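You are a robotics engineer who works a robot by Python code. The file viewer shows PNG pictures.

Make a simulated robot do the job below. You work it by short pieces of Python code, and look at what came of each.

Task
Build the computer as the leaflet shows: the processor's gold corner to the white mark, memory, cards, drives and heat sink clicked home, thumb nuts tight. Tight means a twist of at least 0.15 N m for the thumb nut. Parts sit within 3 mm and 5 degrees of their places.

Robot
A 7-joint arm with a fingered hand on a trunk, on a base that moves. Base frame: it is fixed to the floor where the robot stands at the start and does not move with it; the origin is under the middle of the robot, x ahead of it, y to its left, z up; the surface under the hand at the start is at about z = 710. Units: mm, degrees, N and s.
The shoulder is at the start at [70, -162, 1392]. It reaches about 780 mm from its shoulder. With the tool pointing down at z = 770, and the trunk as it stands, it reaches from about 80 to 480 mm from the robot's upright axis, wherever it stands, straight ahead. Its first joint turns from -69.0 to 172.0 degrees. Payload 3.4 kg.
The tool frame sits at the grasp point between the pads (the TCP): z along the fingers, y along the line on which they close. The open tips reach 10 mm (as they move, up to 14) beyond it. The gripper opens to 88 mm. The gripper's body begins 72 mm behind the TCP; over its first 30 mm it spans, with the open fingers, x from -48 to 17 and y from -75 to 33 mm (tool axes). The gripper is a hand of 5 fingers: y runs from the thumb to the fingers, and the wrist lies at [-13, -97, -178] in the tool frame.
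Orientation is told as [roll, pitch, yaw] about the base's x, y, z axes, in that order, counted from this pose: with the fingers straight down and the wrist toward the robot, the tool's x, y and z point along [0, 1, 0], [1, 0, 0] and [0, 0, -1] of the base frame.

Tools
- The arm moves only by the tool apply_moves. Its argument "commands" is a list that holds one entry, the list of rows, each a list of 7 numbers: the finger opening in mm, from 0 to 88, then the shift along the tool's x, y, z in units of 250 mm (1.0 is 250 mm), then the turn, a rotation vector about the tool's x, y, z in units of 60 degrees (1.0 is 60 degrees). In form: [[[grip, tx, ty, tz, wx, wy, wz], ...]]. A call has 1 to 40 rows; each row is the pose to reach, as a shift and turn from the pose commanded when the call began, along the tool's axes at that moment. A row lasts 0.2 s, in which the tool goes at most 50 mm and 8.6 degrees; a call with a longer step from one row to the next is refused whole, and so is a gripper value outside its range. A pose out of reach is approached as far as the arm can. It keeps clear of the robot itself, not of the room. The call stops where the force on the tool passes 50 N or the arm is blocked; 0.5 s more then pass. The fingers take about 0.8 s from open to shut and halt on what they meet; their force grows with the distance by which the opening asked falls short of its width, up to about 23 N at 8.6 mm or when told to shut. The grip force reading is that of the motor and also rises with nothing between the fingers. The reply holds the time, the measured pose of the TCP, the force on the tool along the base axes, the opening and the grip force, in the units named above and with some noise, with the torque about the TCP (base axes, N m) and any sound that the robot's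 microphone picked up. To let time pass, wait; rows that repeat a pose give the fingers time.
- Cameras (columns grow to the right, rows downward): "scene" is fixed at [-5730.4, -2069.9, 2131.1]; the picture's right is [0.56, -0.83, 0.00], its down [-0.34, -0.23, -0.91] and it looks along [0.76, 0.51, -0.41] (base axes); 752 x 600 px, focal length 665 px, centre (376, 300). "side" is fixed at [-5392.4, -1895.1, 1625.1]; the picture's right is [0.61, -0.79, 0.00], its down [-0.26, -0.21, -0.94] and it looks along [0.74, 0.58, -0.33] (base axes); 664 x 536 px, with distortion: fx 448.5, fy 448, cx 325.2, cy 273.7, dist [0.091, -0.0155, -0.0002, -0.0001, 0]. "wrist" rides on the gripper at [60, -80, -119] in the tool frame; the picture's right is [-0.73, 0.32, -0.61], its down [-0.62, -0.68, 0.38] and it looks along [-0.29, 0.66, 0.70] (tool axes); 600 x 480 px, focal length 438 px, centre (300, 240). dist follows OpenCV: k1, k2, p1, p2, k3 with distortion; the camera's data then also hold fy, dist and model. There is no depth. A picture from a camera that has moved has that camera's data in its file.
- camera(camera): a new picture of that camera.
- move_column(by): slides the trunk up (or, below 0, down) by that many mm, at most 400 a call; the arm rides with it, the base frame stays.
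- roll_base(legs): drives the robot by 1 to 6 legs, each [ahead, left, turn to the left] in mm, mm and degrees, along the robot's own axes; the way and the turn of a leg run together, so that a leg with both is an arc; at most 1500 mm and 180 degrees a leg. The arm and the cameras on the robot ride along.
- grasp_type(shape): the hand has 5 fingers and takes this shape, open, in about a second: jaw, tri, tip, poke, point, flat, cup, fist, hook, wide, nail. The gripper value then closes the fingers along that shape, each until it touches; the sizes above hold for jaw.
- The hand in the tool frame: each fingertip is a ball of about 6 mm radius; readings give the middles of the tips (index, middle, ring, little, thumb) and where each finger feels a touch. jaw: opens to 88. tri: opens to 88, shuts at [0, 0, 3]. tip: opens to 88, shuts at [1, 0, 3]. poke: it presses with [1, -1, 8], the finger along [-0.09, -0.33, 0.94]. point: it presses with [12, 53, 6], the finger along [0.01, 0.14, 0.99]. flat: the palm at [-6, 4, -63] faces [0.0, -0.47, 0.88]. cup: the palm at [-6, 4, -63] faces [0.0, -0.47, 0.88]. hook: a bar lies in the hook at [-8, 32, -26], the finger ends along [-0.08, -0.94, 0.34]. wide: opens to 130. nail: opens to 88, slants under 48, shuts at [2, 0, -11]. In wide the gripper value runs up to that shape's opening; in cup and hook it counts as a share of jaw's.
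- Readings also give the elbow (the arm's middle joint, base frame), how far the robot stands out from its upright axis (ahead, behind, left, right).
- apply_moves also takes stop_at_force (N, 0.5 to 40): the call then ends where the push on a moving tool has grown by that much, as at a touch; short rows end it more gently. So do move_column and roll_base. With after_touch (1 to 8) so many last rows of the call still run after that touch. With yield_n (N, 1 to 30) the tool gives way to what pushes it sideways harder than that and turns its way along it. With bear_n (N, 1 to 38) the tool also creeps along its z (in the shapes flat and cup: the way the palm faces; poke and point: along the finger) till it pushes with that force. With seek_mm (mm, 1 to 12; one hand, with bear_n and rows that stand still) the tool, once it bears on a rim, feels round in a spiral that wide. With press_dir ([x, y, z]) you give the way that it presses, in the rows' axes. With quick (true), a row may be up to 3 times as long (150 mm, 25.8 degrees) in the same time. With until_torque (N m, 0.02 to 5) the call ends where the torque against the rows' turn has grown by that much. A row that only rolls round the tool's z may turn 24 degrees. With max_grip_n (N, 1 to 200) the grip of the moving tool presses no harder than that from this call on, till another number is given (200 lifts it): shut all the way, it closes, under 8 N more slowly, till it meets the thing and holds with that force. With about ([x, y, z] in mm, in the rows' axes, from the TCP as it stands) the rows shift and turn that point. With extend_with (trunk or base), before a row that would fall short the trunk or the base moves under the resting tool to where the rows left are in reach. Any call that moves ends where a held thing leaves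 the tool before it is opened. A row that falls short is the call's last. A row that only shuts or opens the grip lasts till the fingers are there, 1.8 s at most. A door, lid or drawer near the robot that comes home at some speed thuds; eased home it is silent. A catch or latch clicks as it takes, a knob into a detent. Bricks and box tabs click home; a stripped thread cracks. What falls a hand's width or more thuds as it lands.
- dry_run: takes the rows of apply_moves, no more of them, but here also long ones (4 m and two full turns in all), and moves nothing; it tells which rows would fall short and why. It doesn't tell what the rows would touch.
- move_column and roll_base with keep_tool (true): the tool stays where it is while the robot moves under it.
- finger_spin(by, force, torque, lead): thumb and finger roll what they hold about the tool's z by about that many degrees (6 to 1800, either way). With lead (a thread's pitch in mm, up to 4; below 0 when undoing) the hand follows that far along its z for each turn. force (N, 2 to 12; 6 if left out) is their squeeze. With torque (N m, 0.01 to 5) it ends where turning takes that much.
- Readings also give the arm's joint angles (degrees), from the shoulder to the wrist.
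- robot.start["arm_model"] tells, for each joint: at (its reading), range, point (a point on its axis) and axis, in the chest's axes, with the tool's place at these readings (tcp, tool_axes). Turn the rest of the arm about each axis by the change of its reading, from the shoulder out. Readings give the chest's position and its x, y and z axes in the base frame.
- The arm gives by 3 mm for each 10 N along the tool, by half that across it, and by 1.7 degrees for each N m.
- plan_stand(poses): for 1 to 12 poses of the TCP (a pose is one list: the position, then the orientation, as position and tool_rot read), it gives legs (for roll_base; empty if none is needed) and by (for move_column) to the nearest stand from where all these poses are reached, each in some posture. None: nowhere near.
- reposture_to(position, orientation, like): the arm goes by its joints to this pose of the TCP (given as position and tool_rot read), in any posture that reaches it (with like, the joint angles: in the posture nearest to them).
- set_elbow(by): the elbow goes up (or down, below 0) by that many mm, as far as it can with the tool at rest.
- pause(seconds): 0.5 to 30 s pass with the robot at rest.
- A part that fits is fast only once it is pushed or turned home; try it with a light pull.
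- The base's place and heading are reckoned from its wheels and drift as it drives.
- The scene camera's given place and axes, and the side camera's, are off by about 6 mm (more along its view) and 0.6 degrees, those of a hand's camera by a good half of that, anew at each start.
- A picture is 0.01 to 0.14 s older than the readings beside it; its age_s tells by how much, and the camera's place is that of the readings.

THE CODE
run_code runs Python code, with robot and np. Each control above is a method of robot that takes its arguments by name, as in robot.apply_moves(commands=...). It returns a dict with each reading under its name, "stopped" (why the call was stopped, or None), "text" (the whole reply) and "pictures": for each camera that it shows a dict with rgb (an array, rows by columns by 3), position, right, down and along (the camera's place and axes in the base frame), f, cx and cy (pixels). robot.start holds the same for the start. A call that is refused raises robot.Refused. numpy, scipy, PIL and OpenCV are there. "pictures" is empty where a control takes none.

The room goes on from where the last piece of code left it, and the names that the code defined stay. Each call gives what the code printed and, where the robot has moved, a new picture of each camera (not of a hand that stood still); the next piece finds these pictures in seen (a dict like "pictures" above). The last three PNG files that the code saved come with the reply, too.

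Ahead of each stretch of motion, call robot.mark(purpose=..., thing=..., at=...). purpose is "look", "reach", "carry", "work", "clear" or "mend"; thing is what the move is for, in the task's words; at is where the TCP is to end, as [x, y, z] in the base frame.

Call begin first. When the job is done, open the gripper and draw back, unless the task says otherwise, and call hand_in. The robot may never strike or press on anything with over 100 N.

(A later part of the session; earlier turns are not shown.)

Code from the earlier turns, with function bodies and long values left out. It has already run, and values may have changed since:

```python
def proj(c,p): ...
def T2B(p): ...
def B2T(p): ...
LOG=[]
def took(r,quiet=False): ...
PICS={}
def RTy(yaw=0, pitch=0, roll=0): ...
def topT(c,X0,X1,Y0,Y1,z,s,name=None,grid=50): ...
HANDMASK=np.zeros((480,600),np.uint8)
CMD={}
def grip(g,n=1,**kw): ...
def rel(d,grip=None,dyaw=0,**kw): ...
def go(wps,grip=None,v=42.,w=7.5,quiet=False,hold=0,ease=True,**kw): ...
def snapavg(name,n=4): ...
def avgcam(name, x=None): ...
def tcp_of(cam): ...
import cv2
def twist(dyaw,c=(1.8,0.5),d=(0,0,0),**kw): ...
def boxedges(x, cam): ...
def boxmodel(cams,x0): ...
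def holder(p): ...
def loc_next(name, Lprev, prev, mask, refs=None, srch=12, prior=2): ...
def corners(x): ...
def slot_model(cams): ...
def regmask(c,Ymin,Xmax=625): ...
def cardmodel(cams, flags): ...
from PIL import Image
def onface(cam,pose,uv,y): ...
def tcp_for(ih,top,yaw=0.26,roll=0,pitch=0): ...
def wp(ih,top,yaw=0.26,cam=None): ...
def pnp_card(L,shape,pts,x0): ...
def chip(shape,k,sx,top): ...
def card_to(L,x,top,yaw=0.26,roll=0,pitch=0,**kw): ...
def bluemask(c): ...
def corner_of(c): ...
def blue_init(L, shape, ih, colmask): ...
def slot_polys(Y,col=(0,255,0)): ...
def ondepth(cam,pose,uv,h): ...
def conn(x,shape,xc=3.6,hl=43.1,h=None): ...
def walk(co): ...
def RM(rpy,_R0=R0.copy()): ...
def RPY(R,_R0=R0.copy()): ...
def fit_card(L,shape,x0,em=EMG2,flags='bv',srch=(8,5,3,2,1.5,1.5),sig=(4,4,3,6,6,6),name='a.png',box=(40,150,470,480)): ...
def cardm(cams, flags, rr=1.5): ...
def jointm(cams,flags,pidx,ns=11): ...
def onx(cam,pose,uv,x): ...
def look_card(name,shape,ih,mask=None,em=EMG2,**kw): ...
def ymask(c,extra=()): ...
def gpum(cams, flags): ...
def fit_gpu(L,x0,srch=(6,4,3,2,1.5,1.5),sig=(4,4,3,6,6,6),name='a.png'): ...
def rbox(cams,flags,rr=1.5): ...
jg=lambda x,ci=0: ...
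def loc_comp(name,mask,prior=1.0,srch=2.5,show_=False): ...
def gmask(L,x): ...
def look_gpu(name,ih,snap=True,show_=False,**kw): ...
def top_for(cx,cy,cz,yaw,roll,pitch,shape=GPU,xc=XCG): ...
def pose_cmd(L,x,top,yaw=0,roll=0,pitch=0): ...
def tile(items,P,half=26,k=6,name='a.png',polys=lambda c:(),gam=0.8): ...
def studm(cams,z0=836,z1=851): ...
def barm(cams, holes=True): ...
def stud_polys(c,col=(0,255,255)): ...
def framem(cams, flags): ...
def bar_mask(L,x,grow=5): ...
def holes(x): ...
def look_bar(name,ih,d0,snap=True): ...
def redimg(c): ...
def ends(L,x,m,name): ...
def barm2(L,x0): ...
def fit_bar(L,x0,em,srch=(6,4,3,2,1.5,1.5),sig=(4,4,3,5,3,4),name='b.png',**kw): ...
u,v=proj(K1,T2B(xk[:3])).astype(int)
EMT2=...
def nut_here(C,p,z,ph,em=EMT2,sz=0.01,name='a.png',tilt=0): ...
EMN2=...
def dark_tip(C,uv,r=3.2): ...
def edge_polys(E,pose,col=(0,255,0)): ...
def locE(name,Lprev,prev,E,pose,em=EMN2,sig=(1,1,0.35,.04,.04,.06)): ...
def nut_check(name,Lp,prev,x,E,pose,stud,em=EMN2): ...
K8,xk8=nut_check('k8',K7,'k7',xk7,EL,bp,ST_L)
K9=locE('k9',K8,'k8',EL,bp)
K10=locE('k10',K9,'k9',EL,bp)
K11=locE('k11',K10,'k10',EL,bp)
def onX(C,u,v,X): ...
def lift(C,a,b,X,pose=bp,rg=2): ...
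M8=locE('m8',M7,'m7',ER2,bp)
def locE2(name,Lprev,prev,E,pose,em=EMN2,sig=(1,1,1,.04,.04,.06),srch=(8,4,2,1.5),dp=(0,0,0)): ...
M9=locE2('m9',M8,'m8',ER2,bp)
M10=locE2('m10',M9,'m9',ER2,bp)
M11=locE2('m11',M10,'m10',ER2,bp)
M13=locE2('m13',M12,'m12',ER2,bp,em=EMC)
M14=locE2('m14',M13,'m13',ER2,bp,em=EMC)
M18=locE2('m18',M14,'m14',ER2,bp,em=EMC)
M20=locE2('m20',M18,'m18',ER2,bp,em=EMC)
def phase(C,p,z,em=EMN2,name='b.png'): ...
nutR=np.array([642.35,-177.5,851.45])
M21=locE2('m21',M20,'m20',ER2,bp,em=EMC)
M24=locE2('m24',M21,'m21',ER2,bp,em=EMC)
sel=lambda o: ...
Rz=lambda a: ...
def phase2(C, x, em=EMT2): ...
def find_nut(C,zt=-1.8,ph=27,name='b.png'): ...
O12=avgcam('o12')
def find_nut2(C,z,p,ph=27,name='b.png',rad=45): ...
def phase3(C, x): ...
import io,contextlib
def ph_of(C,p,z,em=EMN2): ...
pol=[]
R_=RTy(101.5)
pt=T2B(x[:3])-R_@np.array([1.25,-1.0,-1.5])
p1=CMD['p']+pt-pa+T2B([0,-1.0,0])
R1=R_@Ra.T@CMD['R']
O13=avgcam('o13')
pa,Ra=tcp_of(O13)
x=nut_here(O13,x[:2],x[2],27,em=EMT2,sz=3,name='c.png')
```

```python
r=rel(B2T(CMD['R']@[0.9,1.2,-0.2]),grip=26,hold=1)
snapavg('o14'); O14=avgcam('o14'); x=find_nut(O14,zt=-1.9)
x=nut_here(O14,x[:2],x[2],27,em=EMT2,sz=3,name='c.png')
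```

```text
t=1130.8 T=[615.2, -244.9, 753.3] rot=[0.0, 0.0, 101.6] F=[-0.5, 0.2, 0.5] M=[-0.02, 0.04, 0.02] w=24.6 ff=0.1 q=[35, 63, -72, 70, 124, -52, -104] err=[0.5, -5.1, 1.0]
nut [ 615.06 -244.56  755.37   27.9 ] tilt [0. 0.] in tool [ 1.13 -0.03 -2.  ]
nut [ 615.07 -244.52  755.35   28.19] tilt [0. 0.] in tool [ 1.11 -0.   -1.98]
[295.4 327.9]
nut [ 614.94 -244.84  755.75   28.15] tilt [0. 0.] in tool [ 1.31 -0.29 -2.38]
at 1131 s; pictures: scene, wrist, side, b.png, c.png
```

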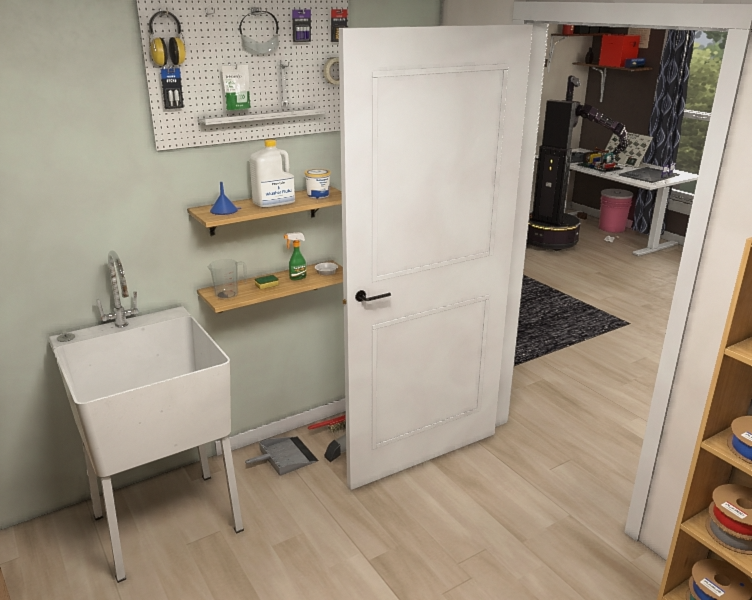

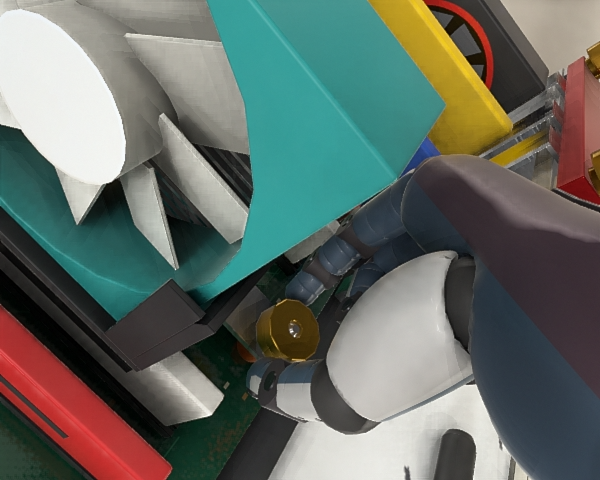

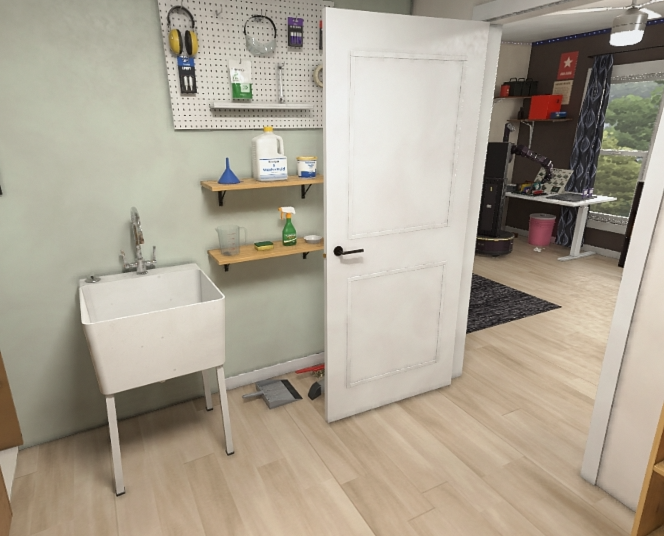

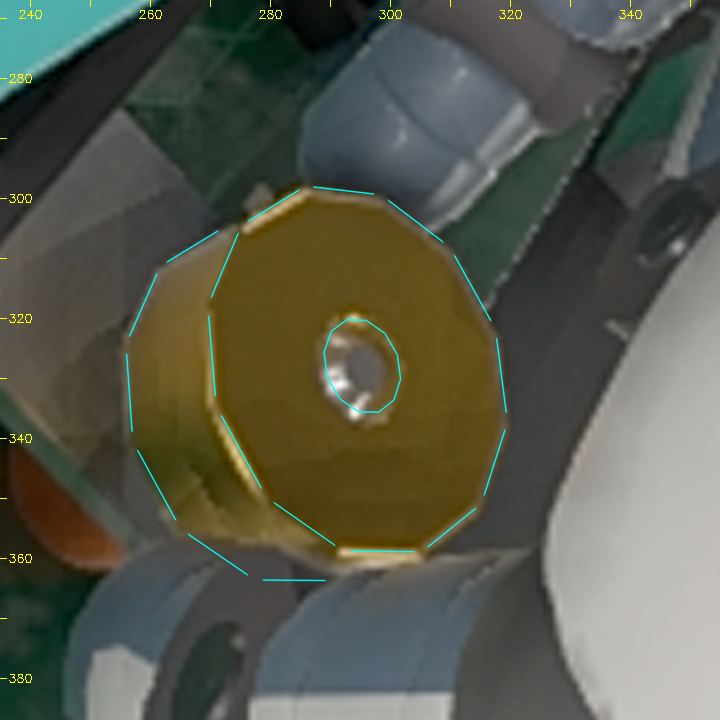

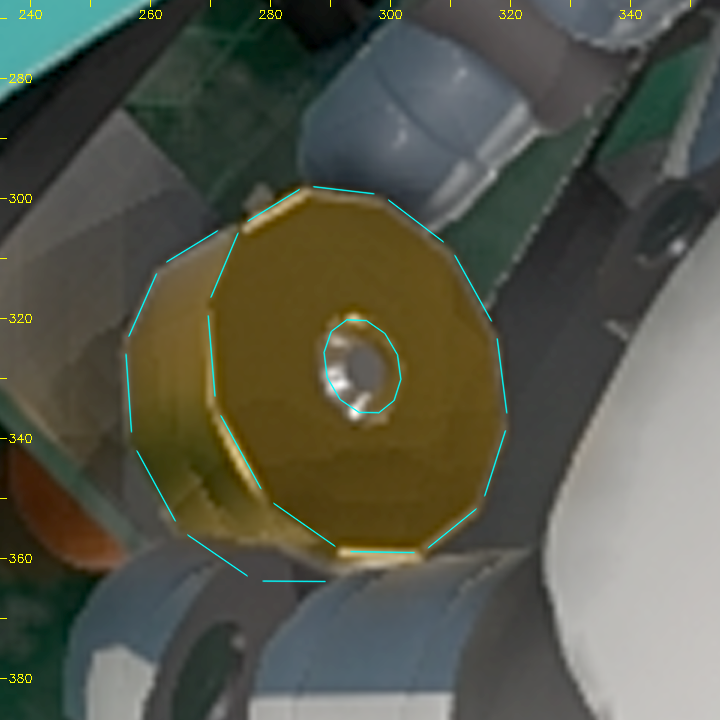

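```python
r=grip(0,max_grip_n=22); print(np.array(r['fingertips'])[[0,4]].tolist())
for a in (-9,-4.5,-4,-3.5):
    r=twist(a,c=(1.1,-0.3),w=5,ease=False); tp=np.array(r['fingertips']); print(tp[[0,4]].tolist())
    fx=(CMD['R'].T@np.array(r['wrist_force']))[0]
    if r['wrist_torque'][2]>=0.18 or tp[4][1]>-8 or r['stopped'] or abs(fx)>6: break
if tp[4][1]<-8: r=grip(30,max_grip_n=200); print(np.array(r['fingertips'])[[0,4]].tolist())
```

```text
t=1131.9 T=[614.1, -244.5, 752.5] rot=[0.2, 0.0, 101.7] F=[-3.0, -1.2, 0.0] M=[-0.0, 0.01, -0.04] w=17.1 ff=22.1 q=[35, 63, -72, 70, 124, -52, -104]
   | mean force: [-1.61, 0.24, -0.03]
   | touch: [[0.6, 9.9, 2.7], -, -, -, [0.3, -11.3, 2.1]]
[[0.0, 12.5, 3.1], [0.8, -13.4, 2.5]]
t=1132.7 T=[611.9, -246.3, 751.6] rot=[0.4, 0.2, 92.7] F=[-5.6, -1.9, 0.7] M=[0.01, 0.01, 0.05] w=16.2 ff=21.8 q=[32, 65, -72, 74, 125, -45, -97] err=[-2.9, -6.2, -0.7]
   | touch: [[-0.5, 9.2, 1.9], -, -, -, [-1.3, -10.0, 2.0]]
[[2.2, 11.8, 1.7], [-0.2, -13.9, 1.0]]
t=1133.2 T=[611.5, -244.6, 753.3] rot=[0.4, 0.3, 88.3] F=[-5.5, -1.9, 0.5] M=[-0.06, 0.01, 0.04] w=15.4 ff=22.3 q=[33, 66, -75, 77, 127, -39, -95] err=[-3.4, -4.5, 1.0]
   | touch: [[-0.5, 9.1, 2.4], -, -, -, [-1.7, -10.6, 2.1]]
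[[0.4, 10.9, 1.5], [-2.3, -14.0, 1.8]]
t=1133.7 T=[611.4, -244.4, 753.2] rot=[0.4, -0.2, 84.7] F=[-6.2, -1.2, -0.2] M=[-0.01, -0.0, 0.09] w=16.0 ff=21.2 q=[32, 67, -74, 78, 128, -36, -93] err=[-3.5, -4.2, 0.9]
   | touch: [[0.5, 8.5, 2.3], -, -, -, [-1.1, -10.9, 2.2]]
[[1.8, 10.3, 2.5], [-2.3, -14.0, 1.8]]
t=1135.9 T=[611.4, -244.7, 750.6] rot=[0.7, -0.2, 84.8] F=[-0.3, -0.3, -0.2] M=[0.01, 0.03, 0.0] w=28.5 ff=0.0 q=[32, 67, -74, 78, 128, -37, -93]
   | mean force: [-2.27, 1.92, -0.18]
[[-0.3, 20.4, 4.1], [-0.1, -22.1, 2.7]]
at 1136 s; pictures: scene, wrist, side
```

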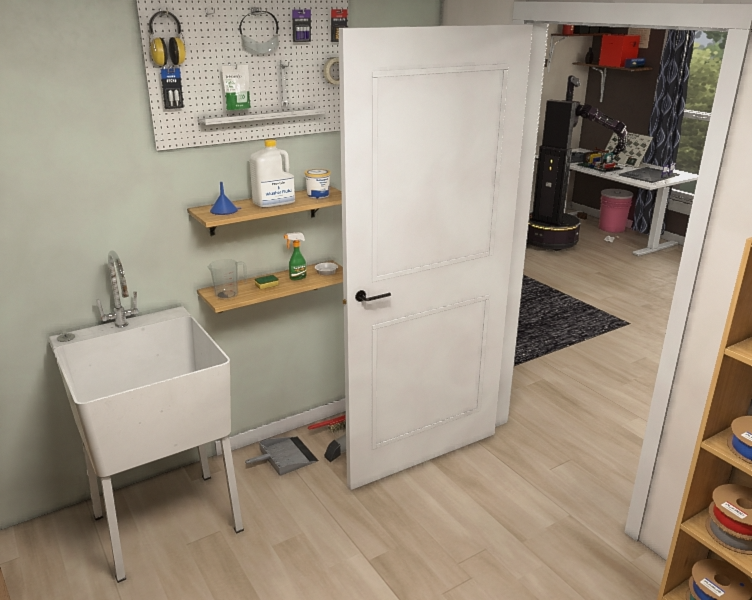

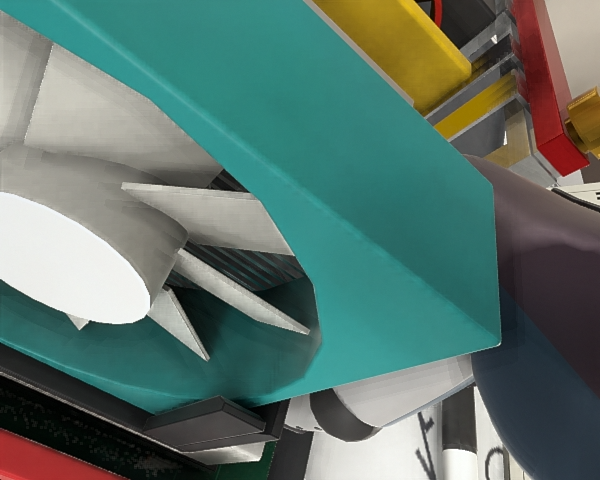

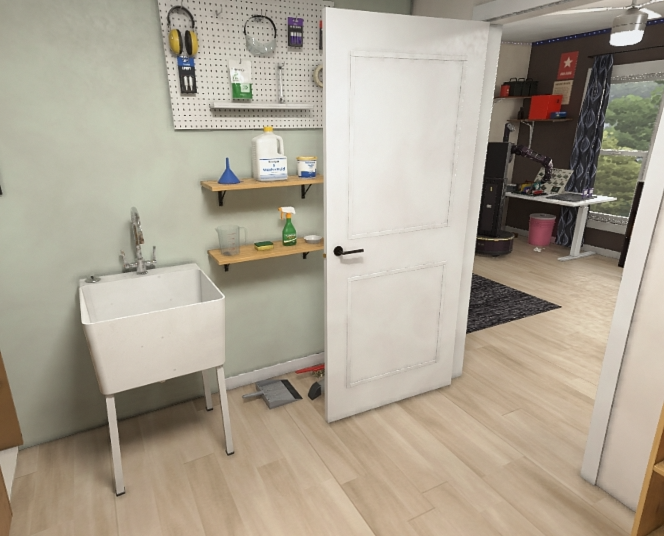

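```python
p14,R14=PICS['o14']['cp'],PICS['o14']['cR']
r=go([(p14+R14@[2.0,-0.8,-1.2],Rz(11)@R14,31)],w=7,hold=1)
snapavg('o15'); O15=avgcam('o15'); x=find_nut(O15,zt=-1.0); print(phase3(O15,x)[:2])
x=nut_here(O15,x[:2],x[2],27,em=EMT2,sz=3,name='c.png')
```

```text
t=1137.6 T=[613.7, -244.5, 750.7] rot=[0.1, -0.3, 112.3] F=[0.3, -0.1, 0.2] M=[-0.03, -0.01, 0.0] w=29.6 ff=0.1 q=[38, 60, -73, 66, 122, -60, -112] err=[0.7, -3.5, -2.8]
nut [ 615.63 -243.53  752.99   24.03] tilt [0. 0.] in tool [-0.92  0.22 -1.15]
nut [ 615.64 -243.46  753.02   22.97] tilt [0. 0.] in tool [-0.95  0.28 -1.18]
[298.5 331.1]
(np.float64(23.5), np.float64(0.163))
nut [ 615.35 -245.    755.31   26.43] tilt [0. 0.] in tool [-0.09 -1.02 -3.47]
at 1138 s; pictures: scene, wrist, side, b.png, c.png
```

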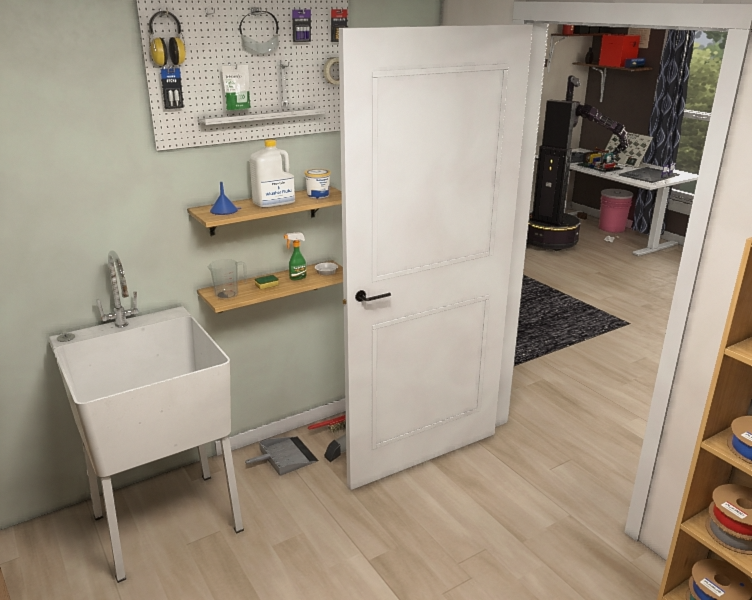

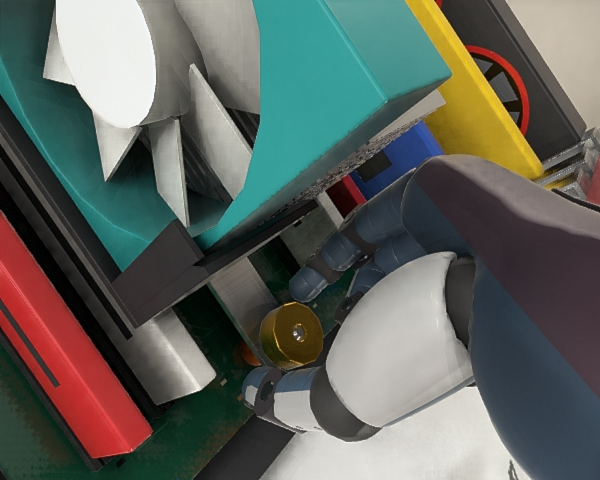

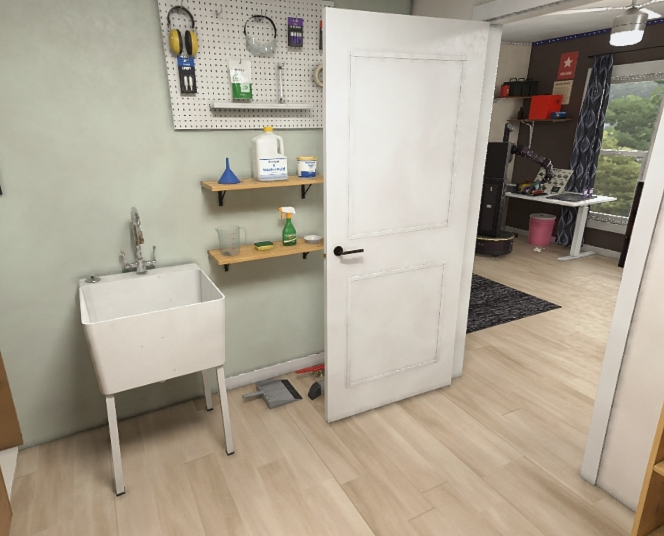

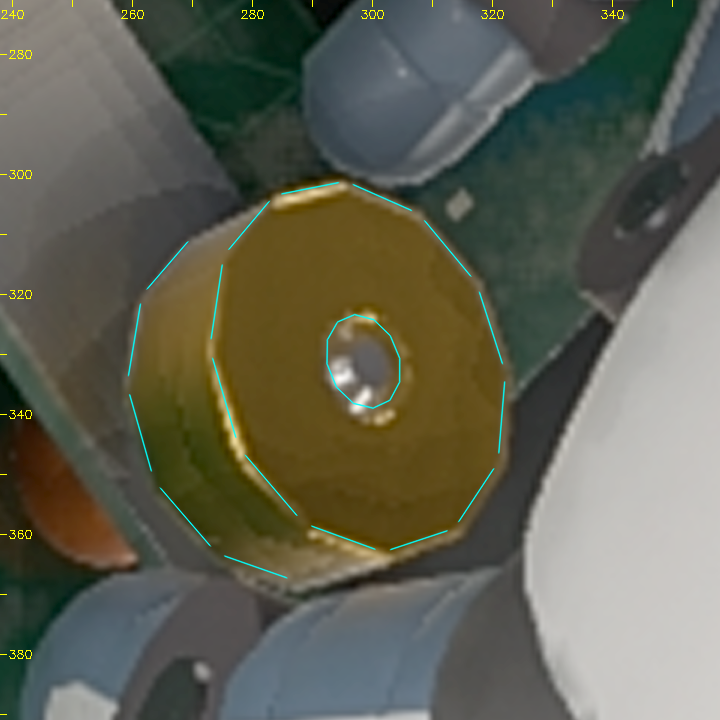

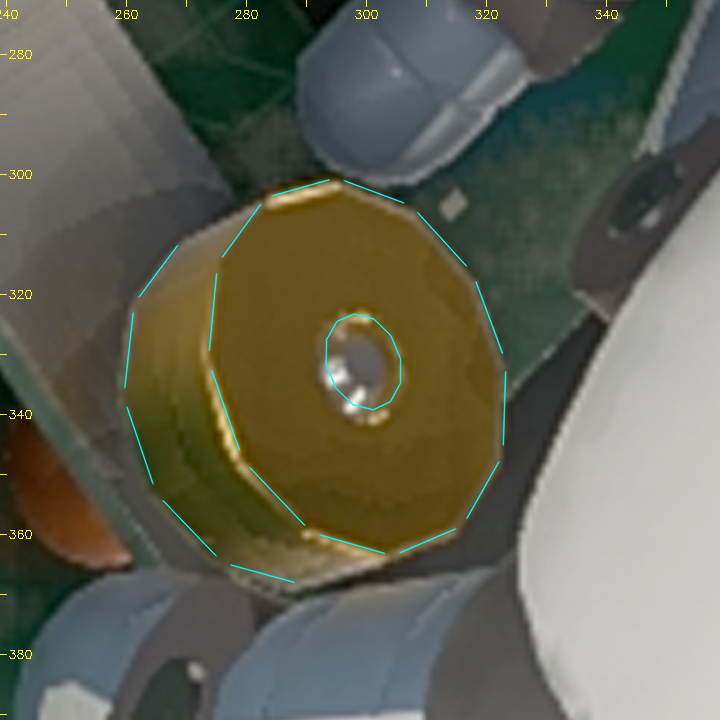

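```python
def phase4(C,x,span=100):
    s=20; x=np.array(x[:3],float); im=topT(C,x[0]-16,x[0]+16,x[1]-16,x[1]+16,x[2],s,grid=0).astype(np.float32); c0=np.zeros(2); R0_=10.9
    g0=cv2.GaussianBlur(im[...,0]-im[...,2],(0,0),1.5)
    d=x[:2]-B2T(C['position'])[:2]; a0=np.degrees(np.arctan2(d[1],d[0]))
    A=np.radians(a0+np.arange(-span,span,1.0))
    for it in range(4):
        rr=R0_+np.arange(-1.4,1.4,0.05)
        col=((16-c0[1]-rr[None]*np.sin(A)[:,None])*s).astype(np.float32); row=((16-c0[0]-rr[None]*np.cos(A)[:,None])*s).astype(np.float32)
        g=cv2.remap(g0,col,row,cv2.INTER_CUBIC); lo=g[:,-6:].mean(1,keepdims=True); hi=g[:,:6].mean(1,keepdims=True); rad=rr[0]+np.clip((g-lo)/(hi-lo),0,1).sum(1)*0.05
        M_=np.c_[np.ones(len(A)),np.cos(A),np.sin(A),np.cos(12*A),np.sin(12*A)]; w=np.ones(len(A))
        for i in range(6): c=np.linalg.lstsq(M_*w[:,None],rad*w,rcond=None)[0]; w=1/np.sqrt(1+((rad-M_@c)/0.08)**2)
        c0=c0+c[1:3]; R0_=c[0]
    return round(float(np.degrees(np.arctan2(c[4],c[3]))/12%30),1),round(float(np.hypot(c[3],c[4])),2),round(float(R0_),2)
for nm in ('n2A','tmp2','n2B','n2C','n2E','n2F','o2','o3','o5','o8','o10','o12','o13','o14','o15'):
    C=avgcam(nm)
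    with contextlib.redirect_stdout(io.StringIO()):
        xx=find_nut2(C,753.6,[615.5,-244.5],name='c.png') if nm=='o12' else find_nut(C,zt=-2.3,name='c.png')
    print(nm,phase4(C,xx))
for nm,C in (('m8',M8),('m9',M9),('m10',M10),('m11',M11),('m13',M13),('m14',M14),('m18',M18),('m20',M20),('m21',M21),('m24',M24)): print(nm,phase4(C,nutR))
for nm,C,p in (('k8',K8,[642.4,-41.1,851]),('k9',K9,[642.4,-41.7,850.6]),('k10',K10,[642.5,-43.2,850.7]),('k11',K11,[642.6,-44.2,850.7])): print(nm,phase4(C,p,80))
```

```text
n2A (21.3, 0.12, 11.13)
tmp2 (21.2, 0.12, 11.14)
n2B (28.7, 0.15, 10.97)
n2C (27.9, 0.11, 10.91)
n2E (26.9, 0.15, 11.01)
n2F (24.4, 0.15, 11.02)
o2 (26.7, 0.13, 11.09)
o3 (27.0, 0.12, 11.0)
o5 (27.0, 0.13, 11.05)
o8 (26.2, 0.13, 11.04)
o10 (26.5, 0.12, 11.03)
o12 (26.7, 0.13, 11.16)
o13 (27.2, 0.13, 11.15)
o14 (27.0, 0.15, 11.1)
o15 (24.8, 0.15, 11.14)
m8 (25.4, 0.13, 10.96)
m9 (13.8, 0.18, 10.75)
m10 (13.0, 0.17, 10.78)
m11 (12.3, 0.17, 10.67)
m13 (4.7, 0.12, 10.77)
m14 (4.6, 0.13, 10.42)
m18 (27.8, 0.15, 10.61)
m20 (29.0, 0.14, 10.77)
m21 (27.6, 0.12, 10.63)
m24 (25.4, 0.09, 10.64)
k8 (27.9, 0.14, 10.4)
k9 (19.7, 0.18, 11.93)
k10 (16.9, 0.12, 10.47)
k11 (27.6, 0.14, 11.0)
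at 1138 s; pictures: c.png
```

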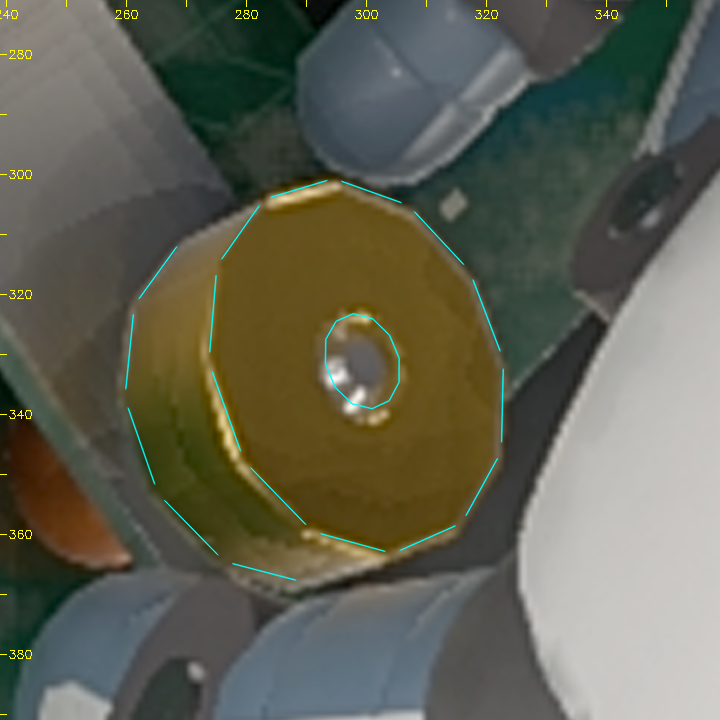

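```python
r=robot.pause(seconds=2); took(r,True); snapavg('o16'); C=avgcam('o16')
with contextlib.redirect_stdout(io.StringIO()): xx=find_nut(C,zt=-2.8,name='c.png')
print(phase4(C,xx),xx[:4], r['tool_rot'], PICS['o15']['rot'],PICS['o14']['rot'])
pol=[]
for nm in ('n2B','o3','o5','o8','o13','o14','o15','o16'):
    C=avgcam(nm)
    with contextlib.redirect_stdout(io.StringIO()): xx=find_nut(C,zt=-2.6,name='c.png')
    im=topT(C,xx[0]-22,xx[0]+14,xx[1]-18,xx[1]+18,xx[2],11,grid=0); pol.append((255*(im/255.)**0.6).astype(np.uint8))
Image.fromarray(np.vstack([np.hstack(pol[:4]),np.hstack(pol[4:])])).save('a.png')
```

```text
(24.9, 0.14, 11.09) [ 615.43987946 -244.63594426  754.73052679   26.29547657] [0.1, -0.3, 88.7] [0.1, -0.3, 88.8] [0.0, 0.0, 78.1]
at 1140 s; pictures: scene, wrist, side, c.png, a.png
```

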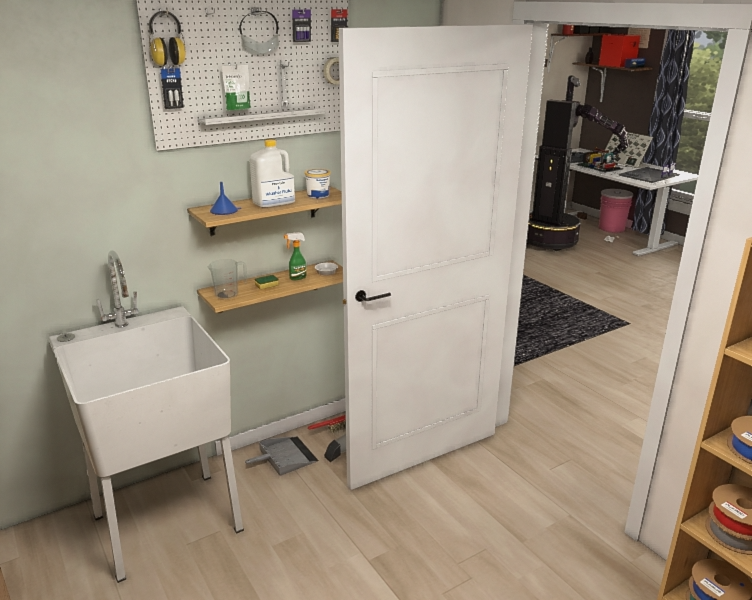

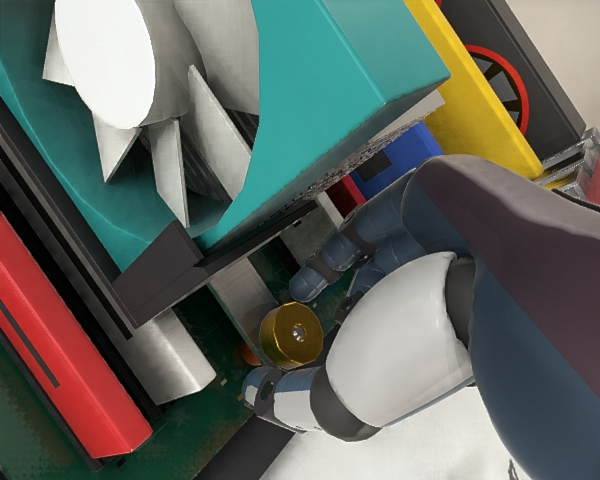

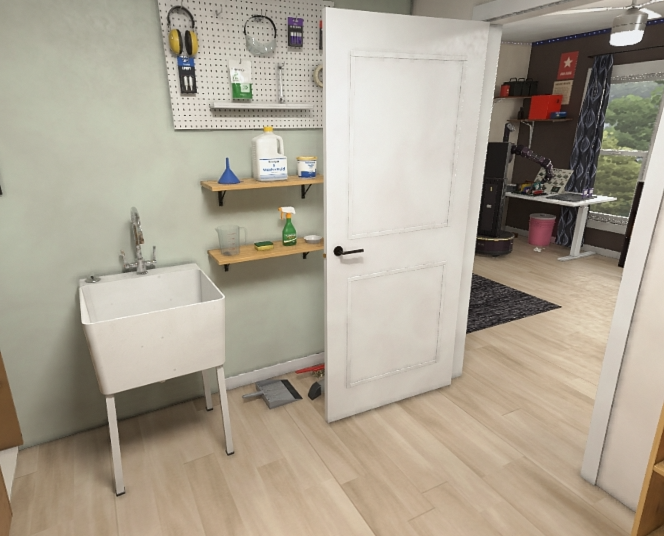

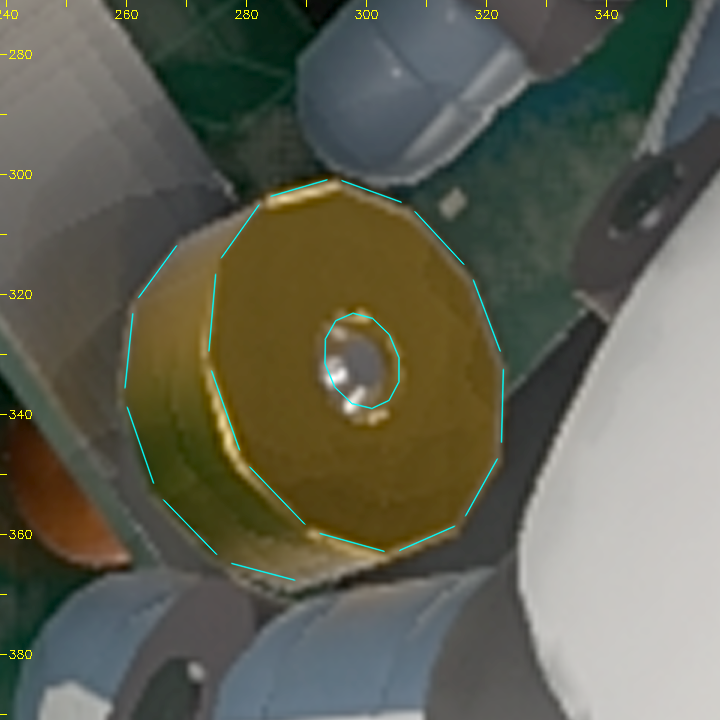

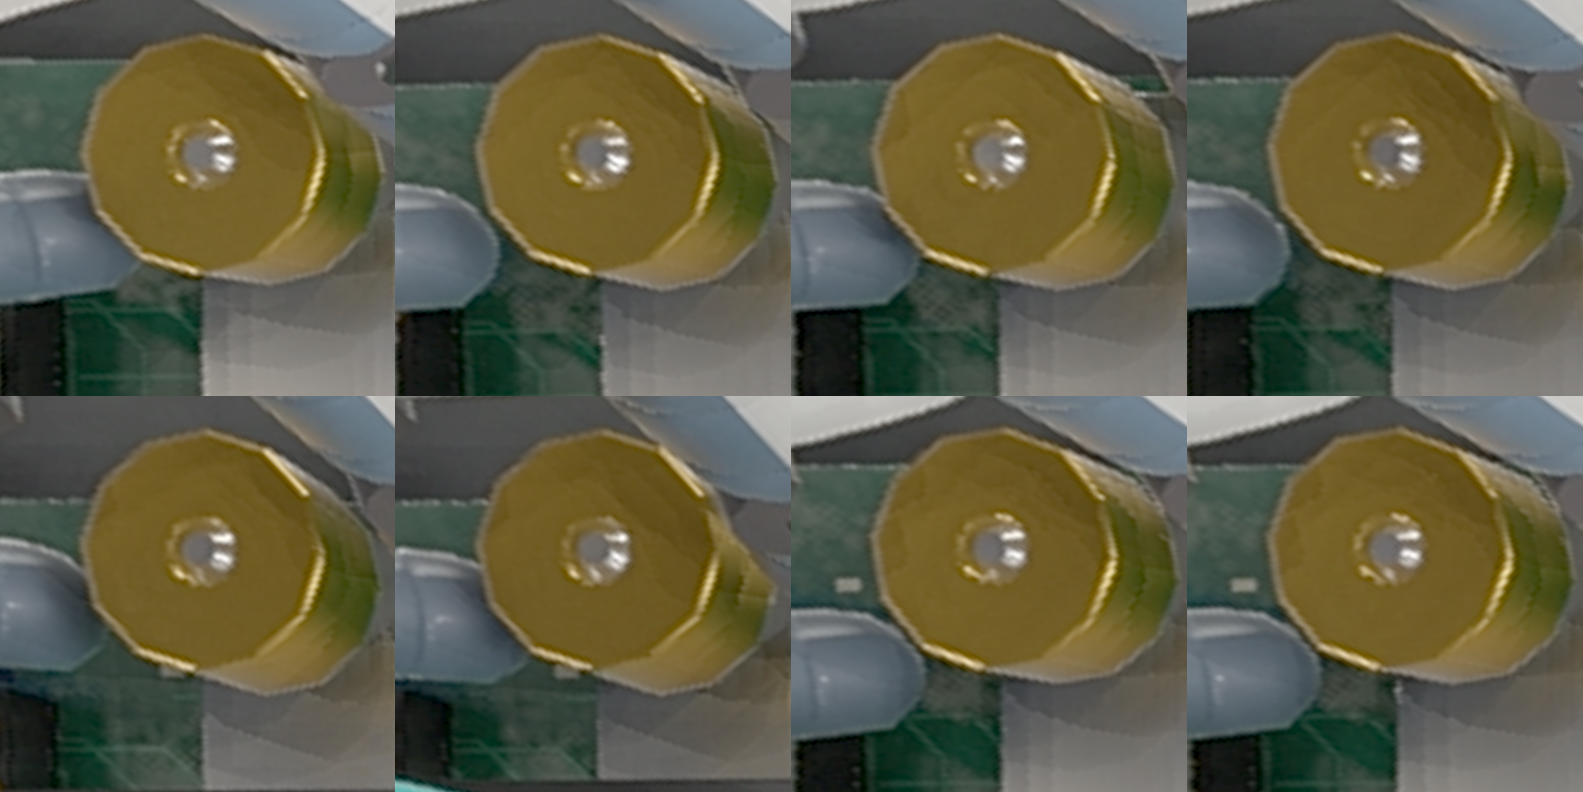

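```python
r=rel(B2T(CMD['R']@[-1.8,0,-1.8]),grip=27,hold=1)
snapavg('o17'); O17=avgcam('o17'); x=find_nut(O17,zt=-1.2)
x=nut_here(O17,x[:2],x[2],25,em=EMT2,sz=3,name='c.png')
```

```text
t=1140.5 T=[614.8, -244.4, 755.3] rot=[0.1, -0.3, 112.2] F=[-0.1, 0.9, -0.9] M=[0.02, -0.0, -0.01] w=25.7 ff=0.0 q=[38, 60, -73, 66, 122, -60, -112] err=[0.1, -4.0, -0.0]
nut [ 615.04 -246.    756.52   24.17] tilt [0. 0.] in tool [ 1.5  -2.11 -1.15]
nut [ 615.04 -245.99  756.51   23.63] tilt [0. 0.] in tool [ 1.49 -2.1  -1.14]
[291.1 332.8]
nut [ 615.1  -245.75  756.23   24.05] tilt [0. 0.] in tool [ 1.34 -1.9  -0.86]
at 1140 s; pictures: scene, wrist, side, b.png, c.png
```

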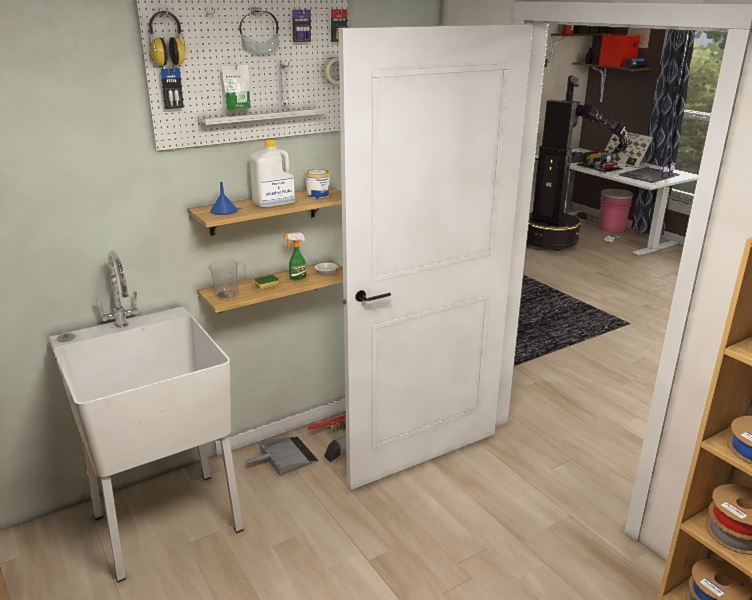

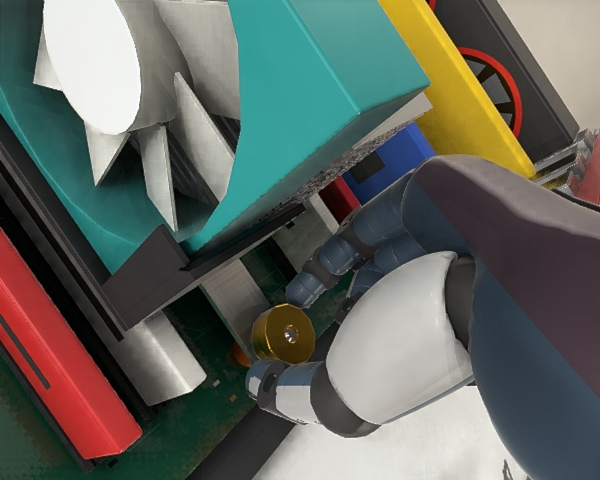

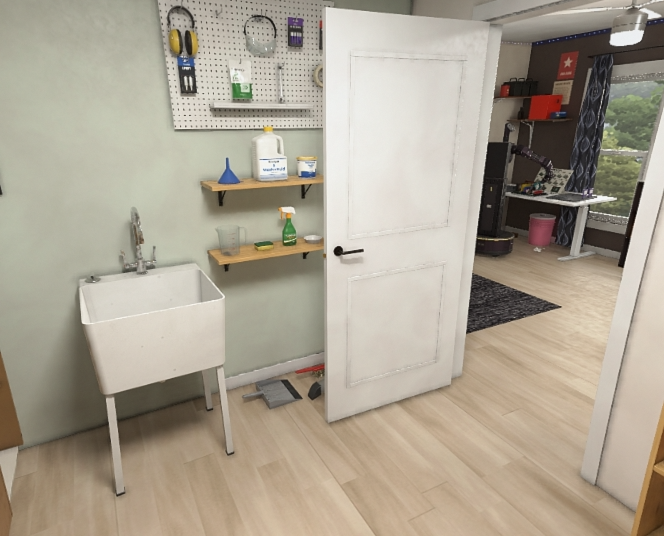

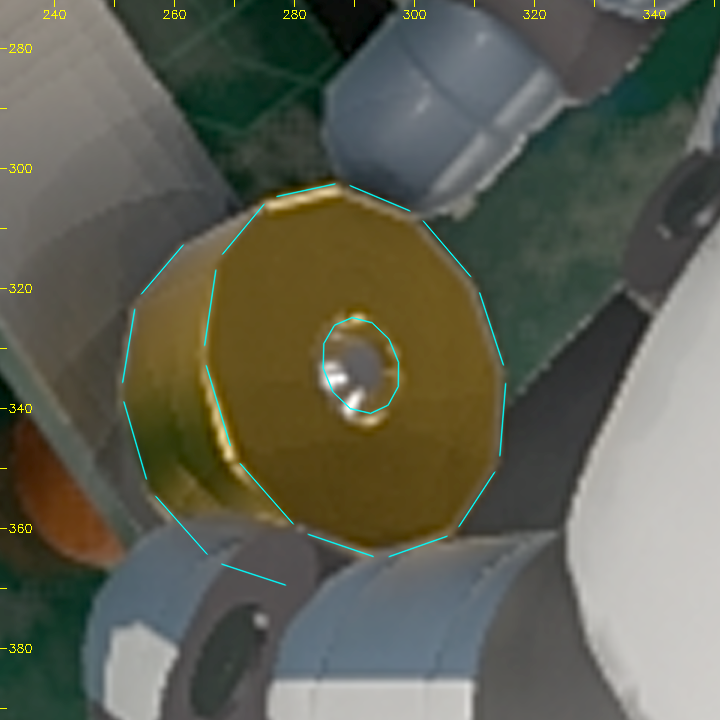

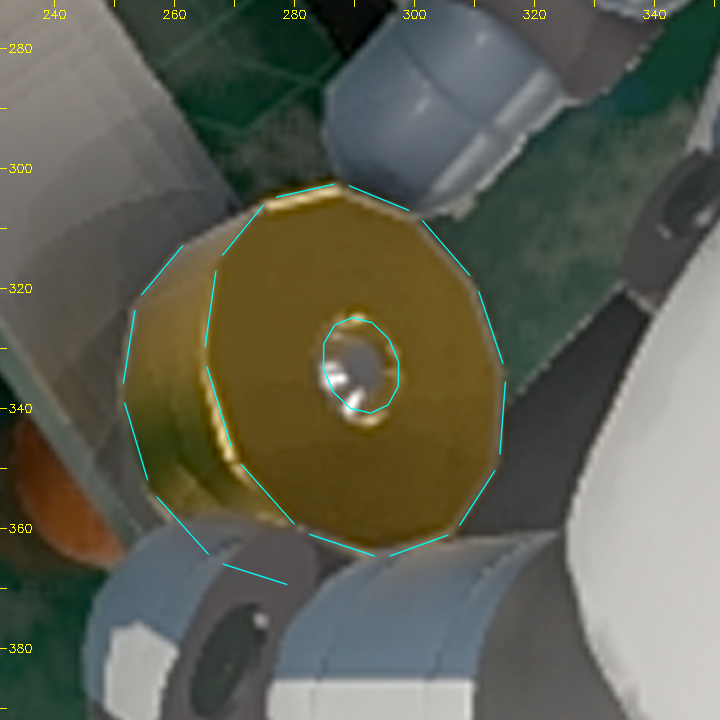

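```python
r=grip(0,max_grip_n=19); print(np.array(r['fingertips'])[[0,4]].tolist())
for a in (-24,-7,-5):
    m0=r['wrist_torque'][2] if a!=-24 else 0
    r=twist(a,c=(1.3,-1.5),w=5,ease=False,until_torque=float(max(0.05,0.18-m0))); tp=np.array(r['fingertips']); print(tp[[0,4]].tolist())
    fx=(CMD['R'].T@np.array(r['wrist_force']))[0]
    if r['wrist_torque'][2]>=0.18 or tp[4][1]>-8 or r['stopped'] or fx>8: break
if tp[4][1]<-8: r=grip(30,max_grip_n=200); print(np.array(r['fingertips'])[[0,4]].tolist())
```

```text
t=1141.8 T=[614.8, -244.9, 755.1] rot=[0.1, -0.3, 112.3] F=[-0.5, -1.2, -0.4] M=[0.0, -0.01, 0.03] w=15.0 ff=13.1 q=[38, 60, -73, 66, 122, -60, -112]
   | mean force: [0.1, -0.28, -0.2]
   | touch: [[0.5, 8.8, 2.8], -, -, -, [1.2, -11.6, 2.5]]
[[0.5, 11.8, 3.8], [-1.3, -15.8, 2.4]]
t=1143.7 T=[612.3, -239.8, 753.5] rot=[0.6, -0.3, 90.7] F=[-4.4, 9.3, -3.0] M=[-0.01, 0.02, 0.02] w=11.5 ff=19.1 q=[33, 65, -74, 76, 127, -42, -96] err=[0.0, 0.0, 0.0]
   | touch: [[1.5, 3.2, 1.2], -, -, -, -]
   | stopped in row 5: the torque grew by the amount asked; the commanded pose is now the measured one
[[2.1, 4.9, 0.5], [8.8, 7.2, -6.4]]
at 1144 s; pictures: scene, wrist, side
```

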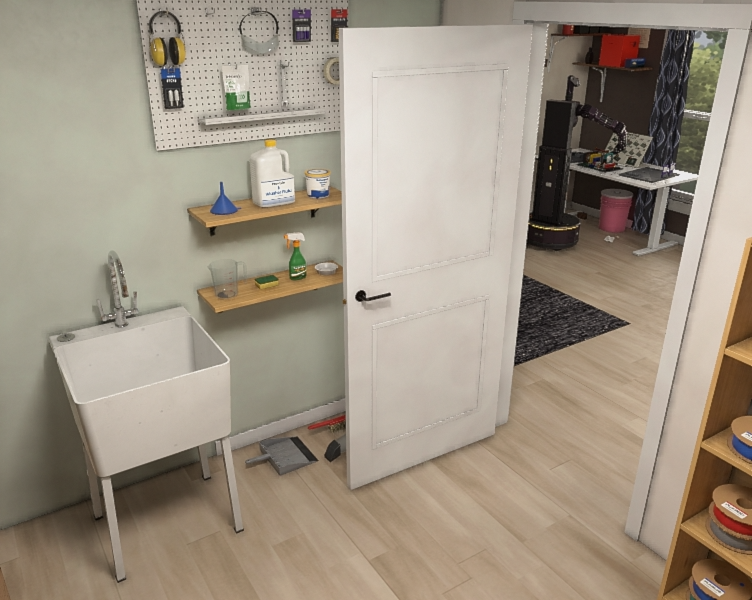

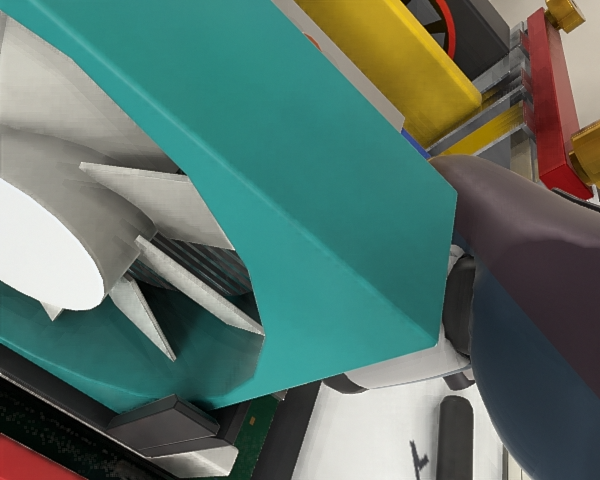

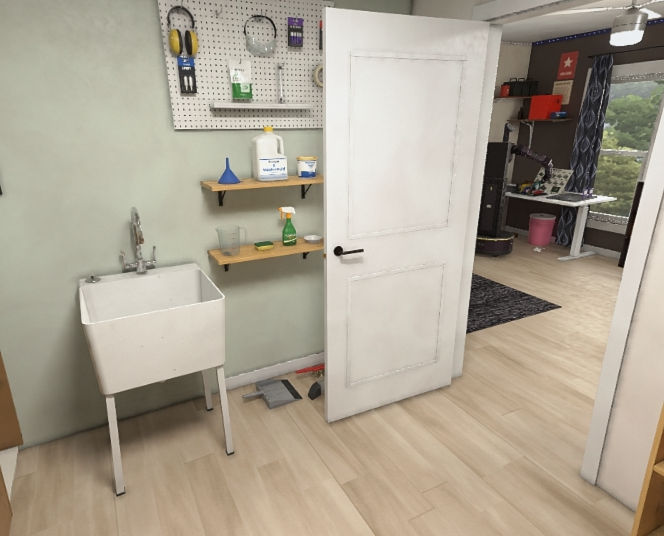

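```python
robot.mark(purpose='clear',thing='thumb nut',at=[float(v) for v in CMD['p']+[0,0,45]])
pc=CMD['p'].copy(); Rc=CMD['R'].copy()
r=go([(pc+T2B([0.0,4,4]),Rz(2)@Rc,0),(pc+T2B([2,3,15]),Rz(7)@Rc,2),(pc+T2B([4,0,45]),RTy(102),30)],v=9,w=7,hold=1,max_grip_n=200)
snapavg('o18'); O18=avgcam('o18'); x=find_nut2(O18,753.6,[615.7,-244.5],ph=24); print(phase4(O18,x))
cand=[]
for k in PICS:
    if 'tcp' not in PICS[k]: continue
    c=avgcam(k); out=[]
    for P in ([481,-354,735],[576,-354,735],[712,-749,780],[818,-739,780]):
        P=T2B(P); ok=(P-c['position'])@c['along']>50
        if ok:
            u,v=proj(c,P); ok=0<u<600 and 0<v<480 and HANDMASK[int(v),int(u)]>0
        out.append((round(u),round(v),round(np.linalg.norm(P-c['position']))) if ok else None)
    if any(out): print(k,out)
```

```text
t=1146.9 T=[619.0, -243.2, 798.8] rot=[-0.2, 0.2, 101.9] F=[0.8, 0.5, -0.2] M=[-0.02, -0.01, 0.03] w=31.6 ff=0.0 q=[39, 68, -72, 80, 122, -53, -98] err=[2.7, -3.4, 0.3]
nut [ 616.59 -244.32  753.79   22.34] tilt [0. 0.] in tool [ 3.74 -0.94 45.59]
nut [ 616.61 -244.3   753.77   22.02] tilt [0. 0.] in tool [ 3.72 -0.93 45.6 ]
nut [ 616.63 -244.31  753.76   21.95] tilt [0. 0.] in tool [ 3.7  -0.94 45.61]
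(24.5, 0.14, 11.21)
matR1 [None, None, (306, 107, 551), (294, 29, 608)]
board1 [(85, 386, 360), (210, 390, 388), None, None]
start [(57, 446, 397), (162, 370, 425), None, None]
matR2 [None, None, (84, 443, 315), None]
blue1 [None, None, None, (326, 316, 260)]
cpu1 [(374, 48, 486), (433, 119, 499), None, None]
cpu2 [None, (482, 77, 479), None, None]
cpu3 [None, (485, 73, 478), None, None]
cpu4 [None, (485, 73, 478), None, None]
cpu5 [None, (490, 70, 477), None, None]
cpu6 [None, (490, 70, 477), None, None]
cpu7 [(400, 13, 468), (462, 91, 481), None, None]
cpu8 [(412, 12, 470), (473, 90, 482), None, None]
cpu9 [None, (501, 70, 479), None, None]
cpu10 [None, (500, 71, 479), None, None]
cpu11 [None, (505, 67, 479), None, None]
cpu12 [None, (504, 69, 479), None, None]
cpu13 [None, (499, 71, 480), None, None]
m3a [(351, 20, 408), (423, 106, 417), None, None]
m3b [None, (446, 91, 408), None, None]
m3c [None, (446, 92, 409), None, None]
m2a [(349, 56, 375), (424, 147, 385), None, None]
m2ag [(369, 25, 364), (448, 123, 372), None, None]
m1a [(320, 61, 333), (406, 159, 346), None, None]
m1ag [(341, 40, 325), (430, 144, 337), None, None]
m1b [(30, 379, 164), None, None, None]
r3b [(32, 392, 153), None, None, None]
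r3c [(34, 387, 146), None, None, None]
r3d [(36, 389, 147), None, None, None]
w0a [(300, 88, 295), None, None, None]
w0ag [(328, 64, 289), None, None, None]
hs0 [None, (126, 48, 401), None, None]
hs1 [None, (134, 22, 387), None, None]
hs2 [None, (122, 39, 397), None, None]
n1g [(306, 172, 247), (180, 36, 255), None, None]
n1h [(328, 162, 241), (199, 20, 247), None, None]
n1i [(333, 160, 239), (203, 17, 245), None, None]
n1j [(317, 147, 236), (172, 7, 240), None, None]
n1k [(259, 116, 222), None, None, None]
n1l [(257, 116, 224), None, None, None]
n1m [(341, 177, 245), (225, 36, 254), None, None]
n1n [(345, 172, 239), (226, 27, 249), None, None]
n1o [(352, 168, 236), (231, 20, 245), None, None]
n1p [(353, 167, 235), (232, 18, 244), None, None]
n1q [(358, 164, 237), (238, 15, 246), None, None]
n1r [(314, 163, 237), (175, 22, 241), None, None]
n1s [(318, 159, 236), (178, 17, 240), None, None]
n1t [(347, 180, 241), (231, 37, 250), None, None]
n1u [(347, 182, 241), (231, 38, 250), None, None]
n1v [(269, 121, 223), None, None, None]
n1w [(330, 163, 238), (197, 21, 243), None, None]
n1x [(330, 161, 237), (197, 18, 243), None, None]
n1y [(269, 125, 222), None, None, None]
n1z [(233, 189, 271), (95, 77, 275), None, None]
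f1 [None, (258, 67, 507), None, None]
f2 [None, (305, 11, 461), None, None]
at 1147 s; pictures: scene, wrist, side, b.png
```

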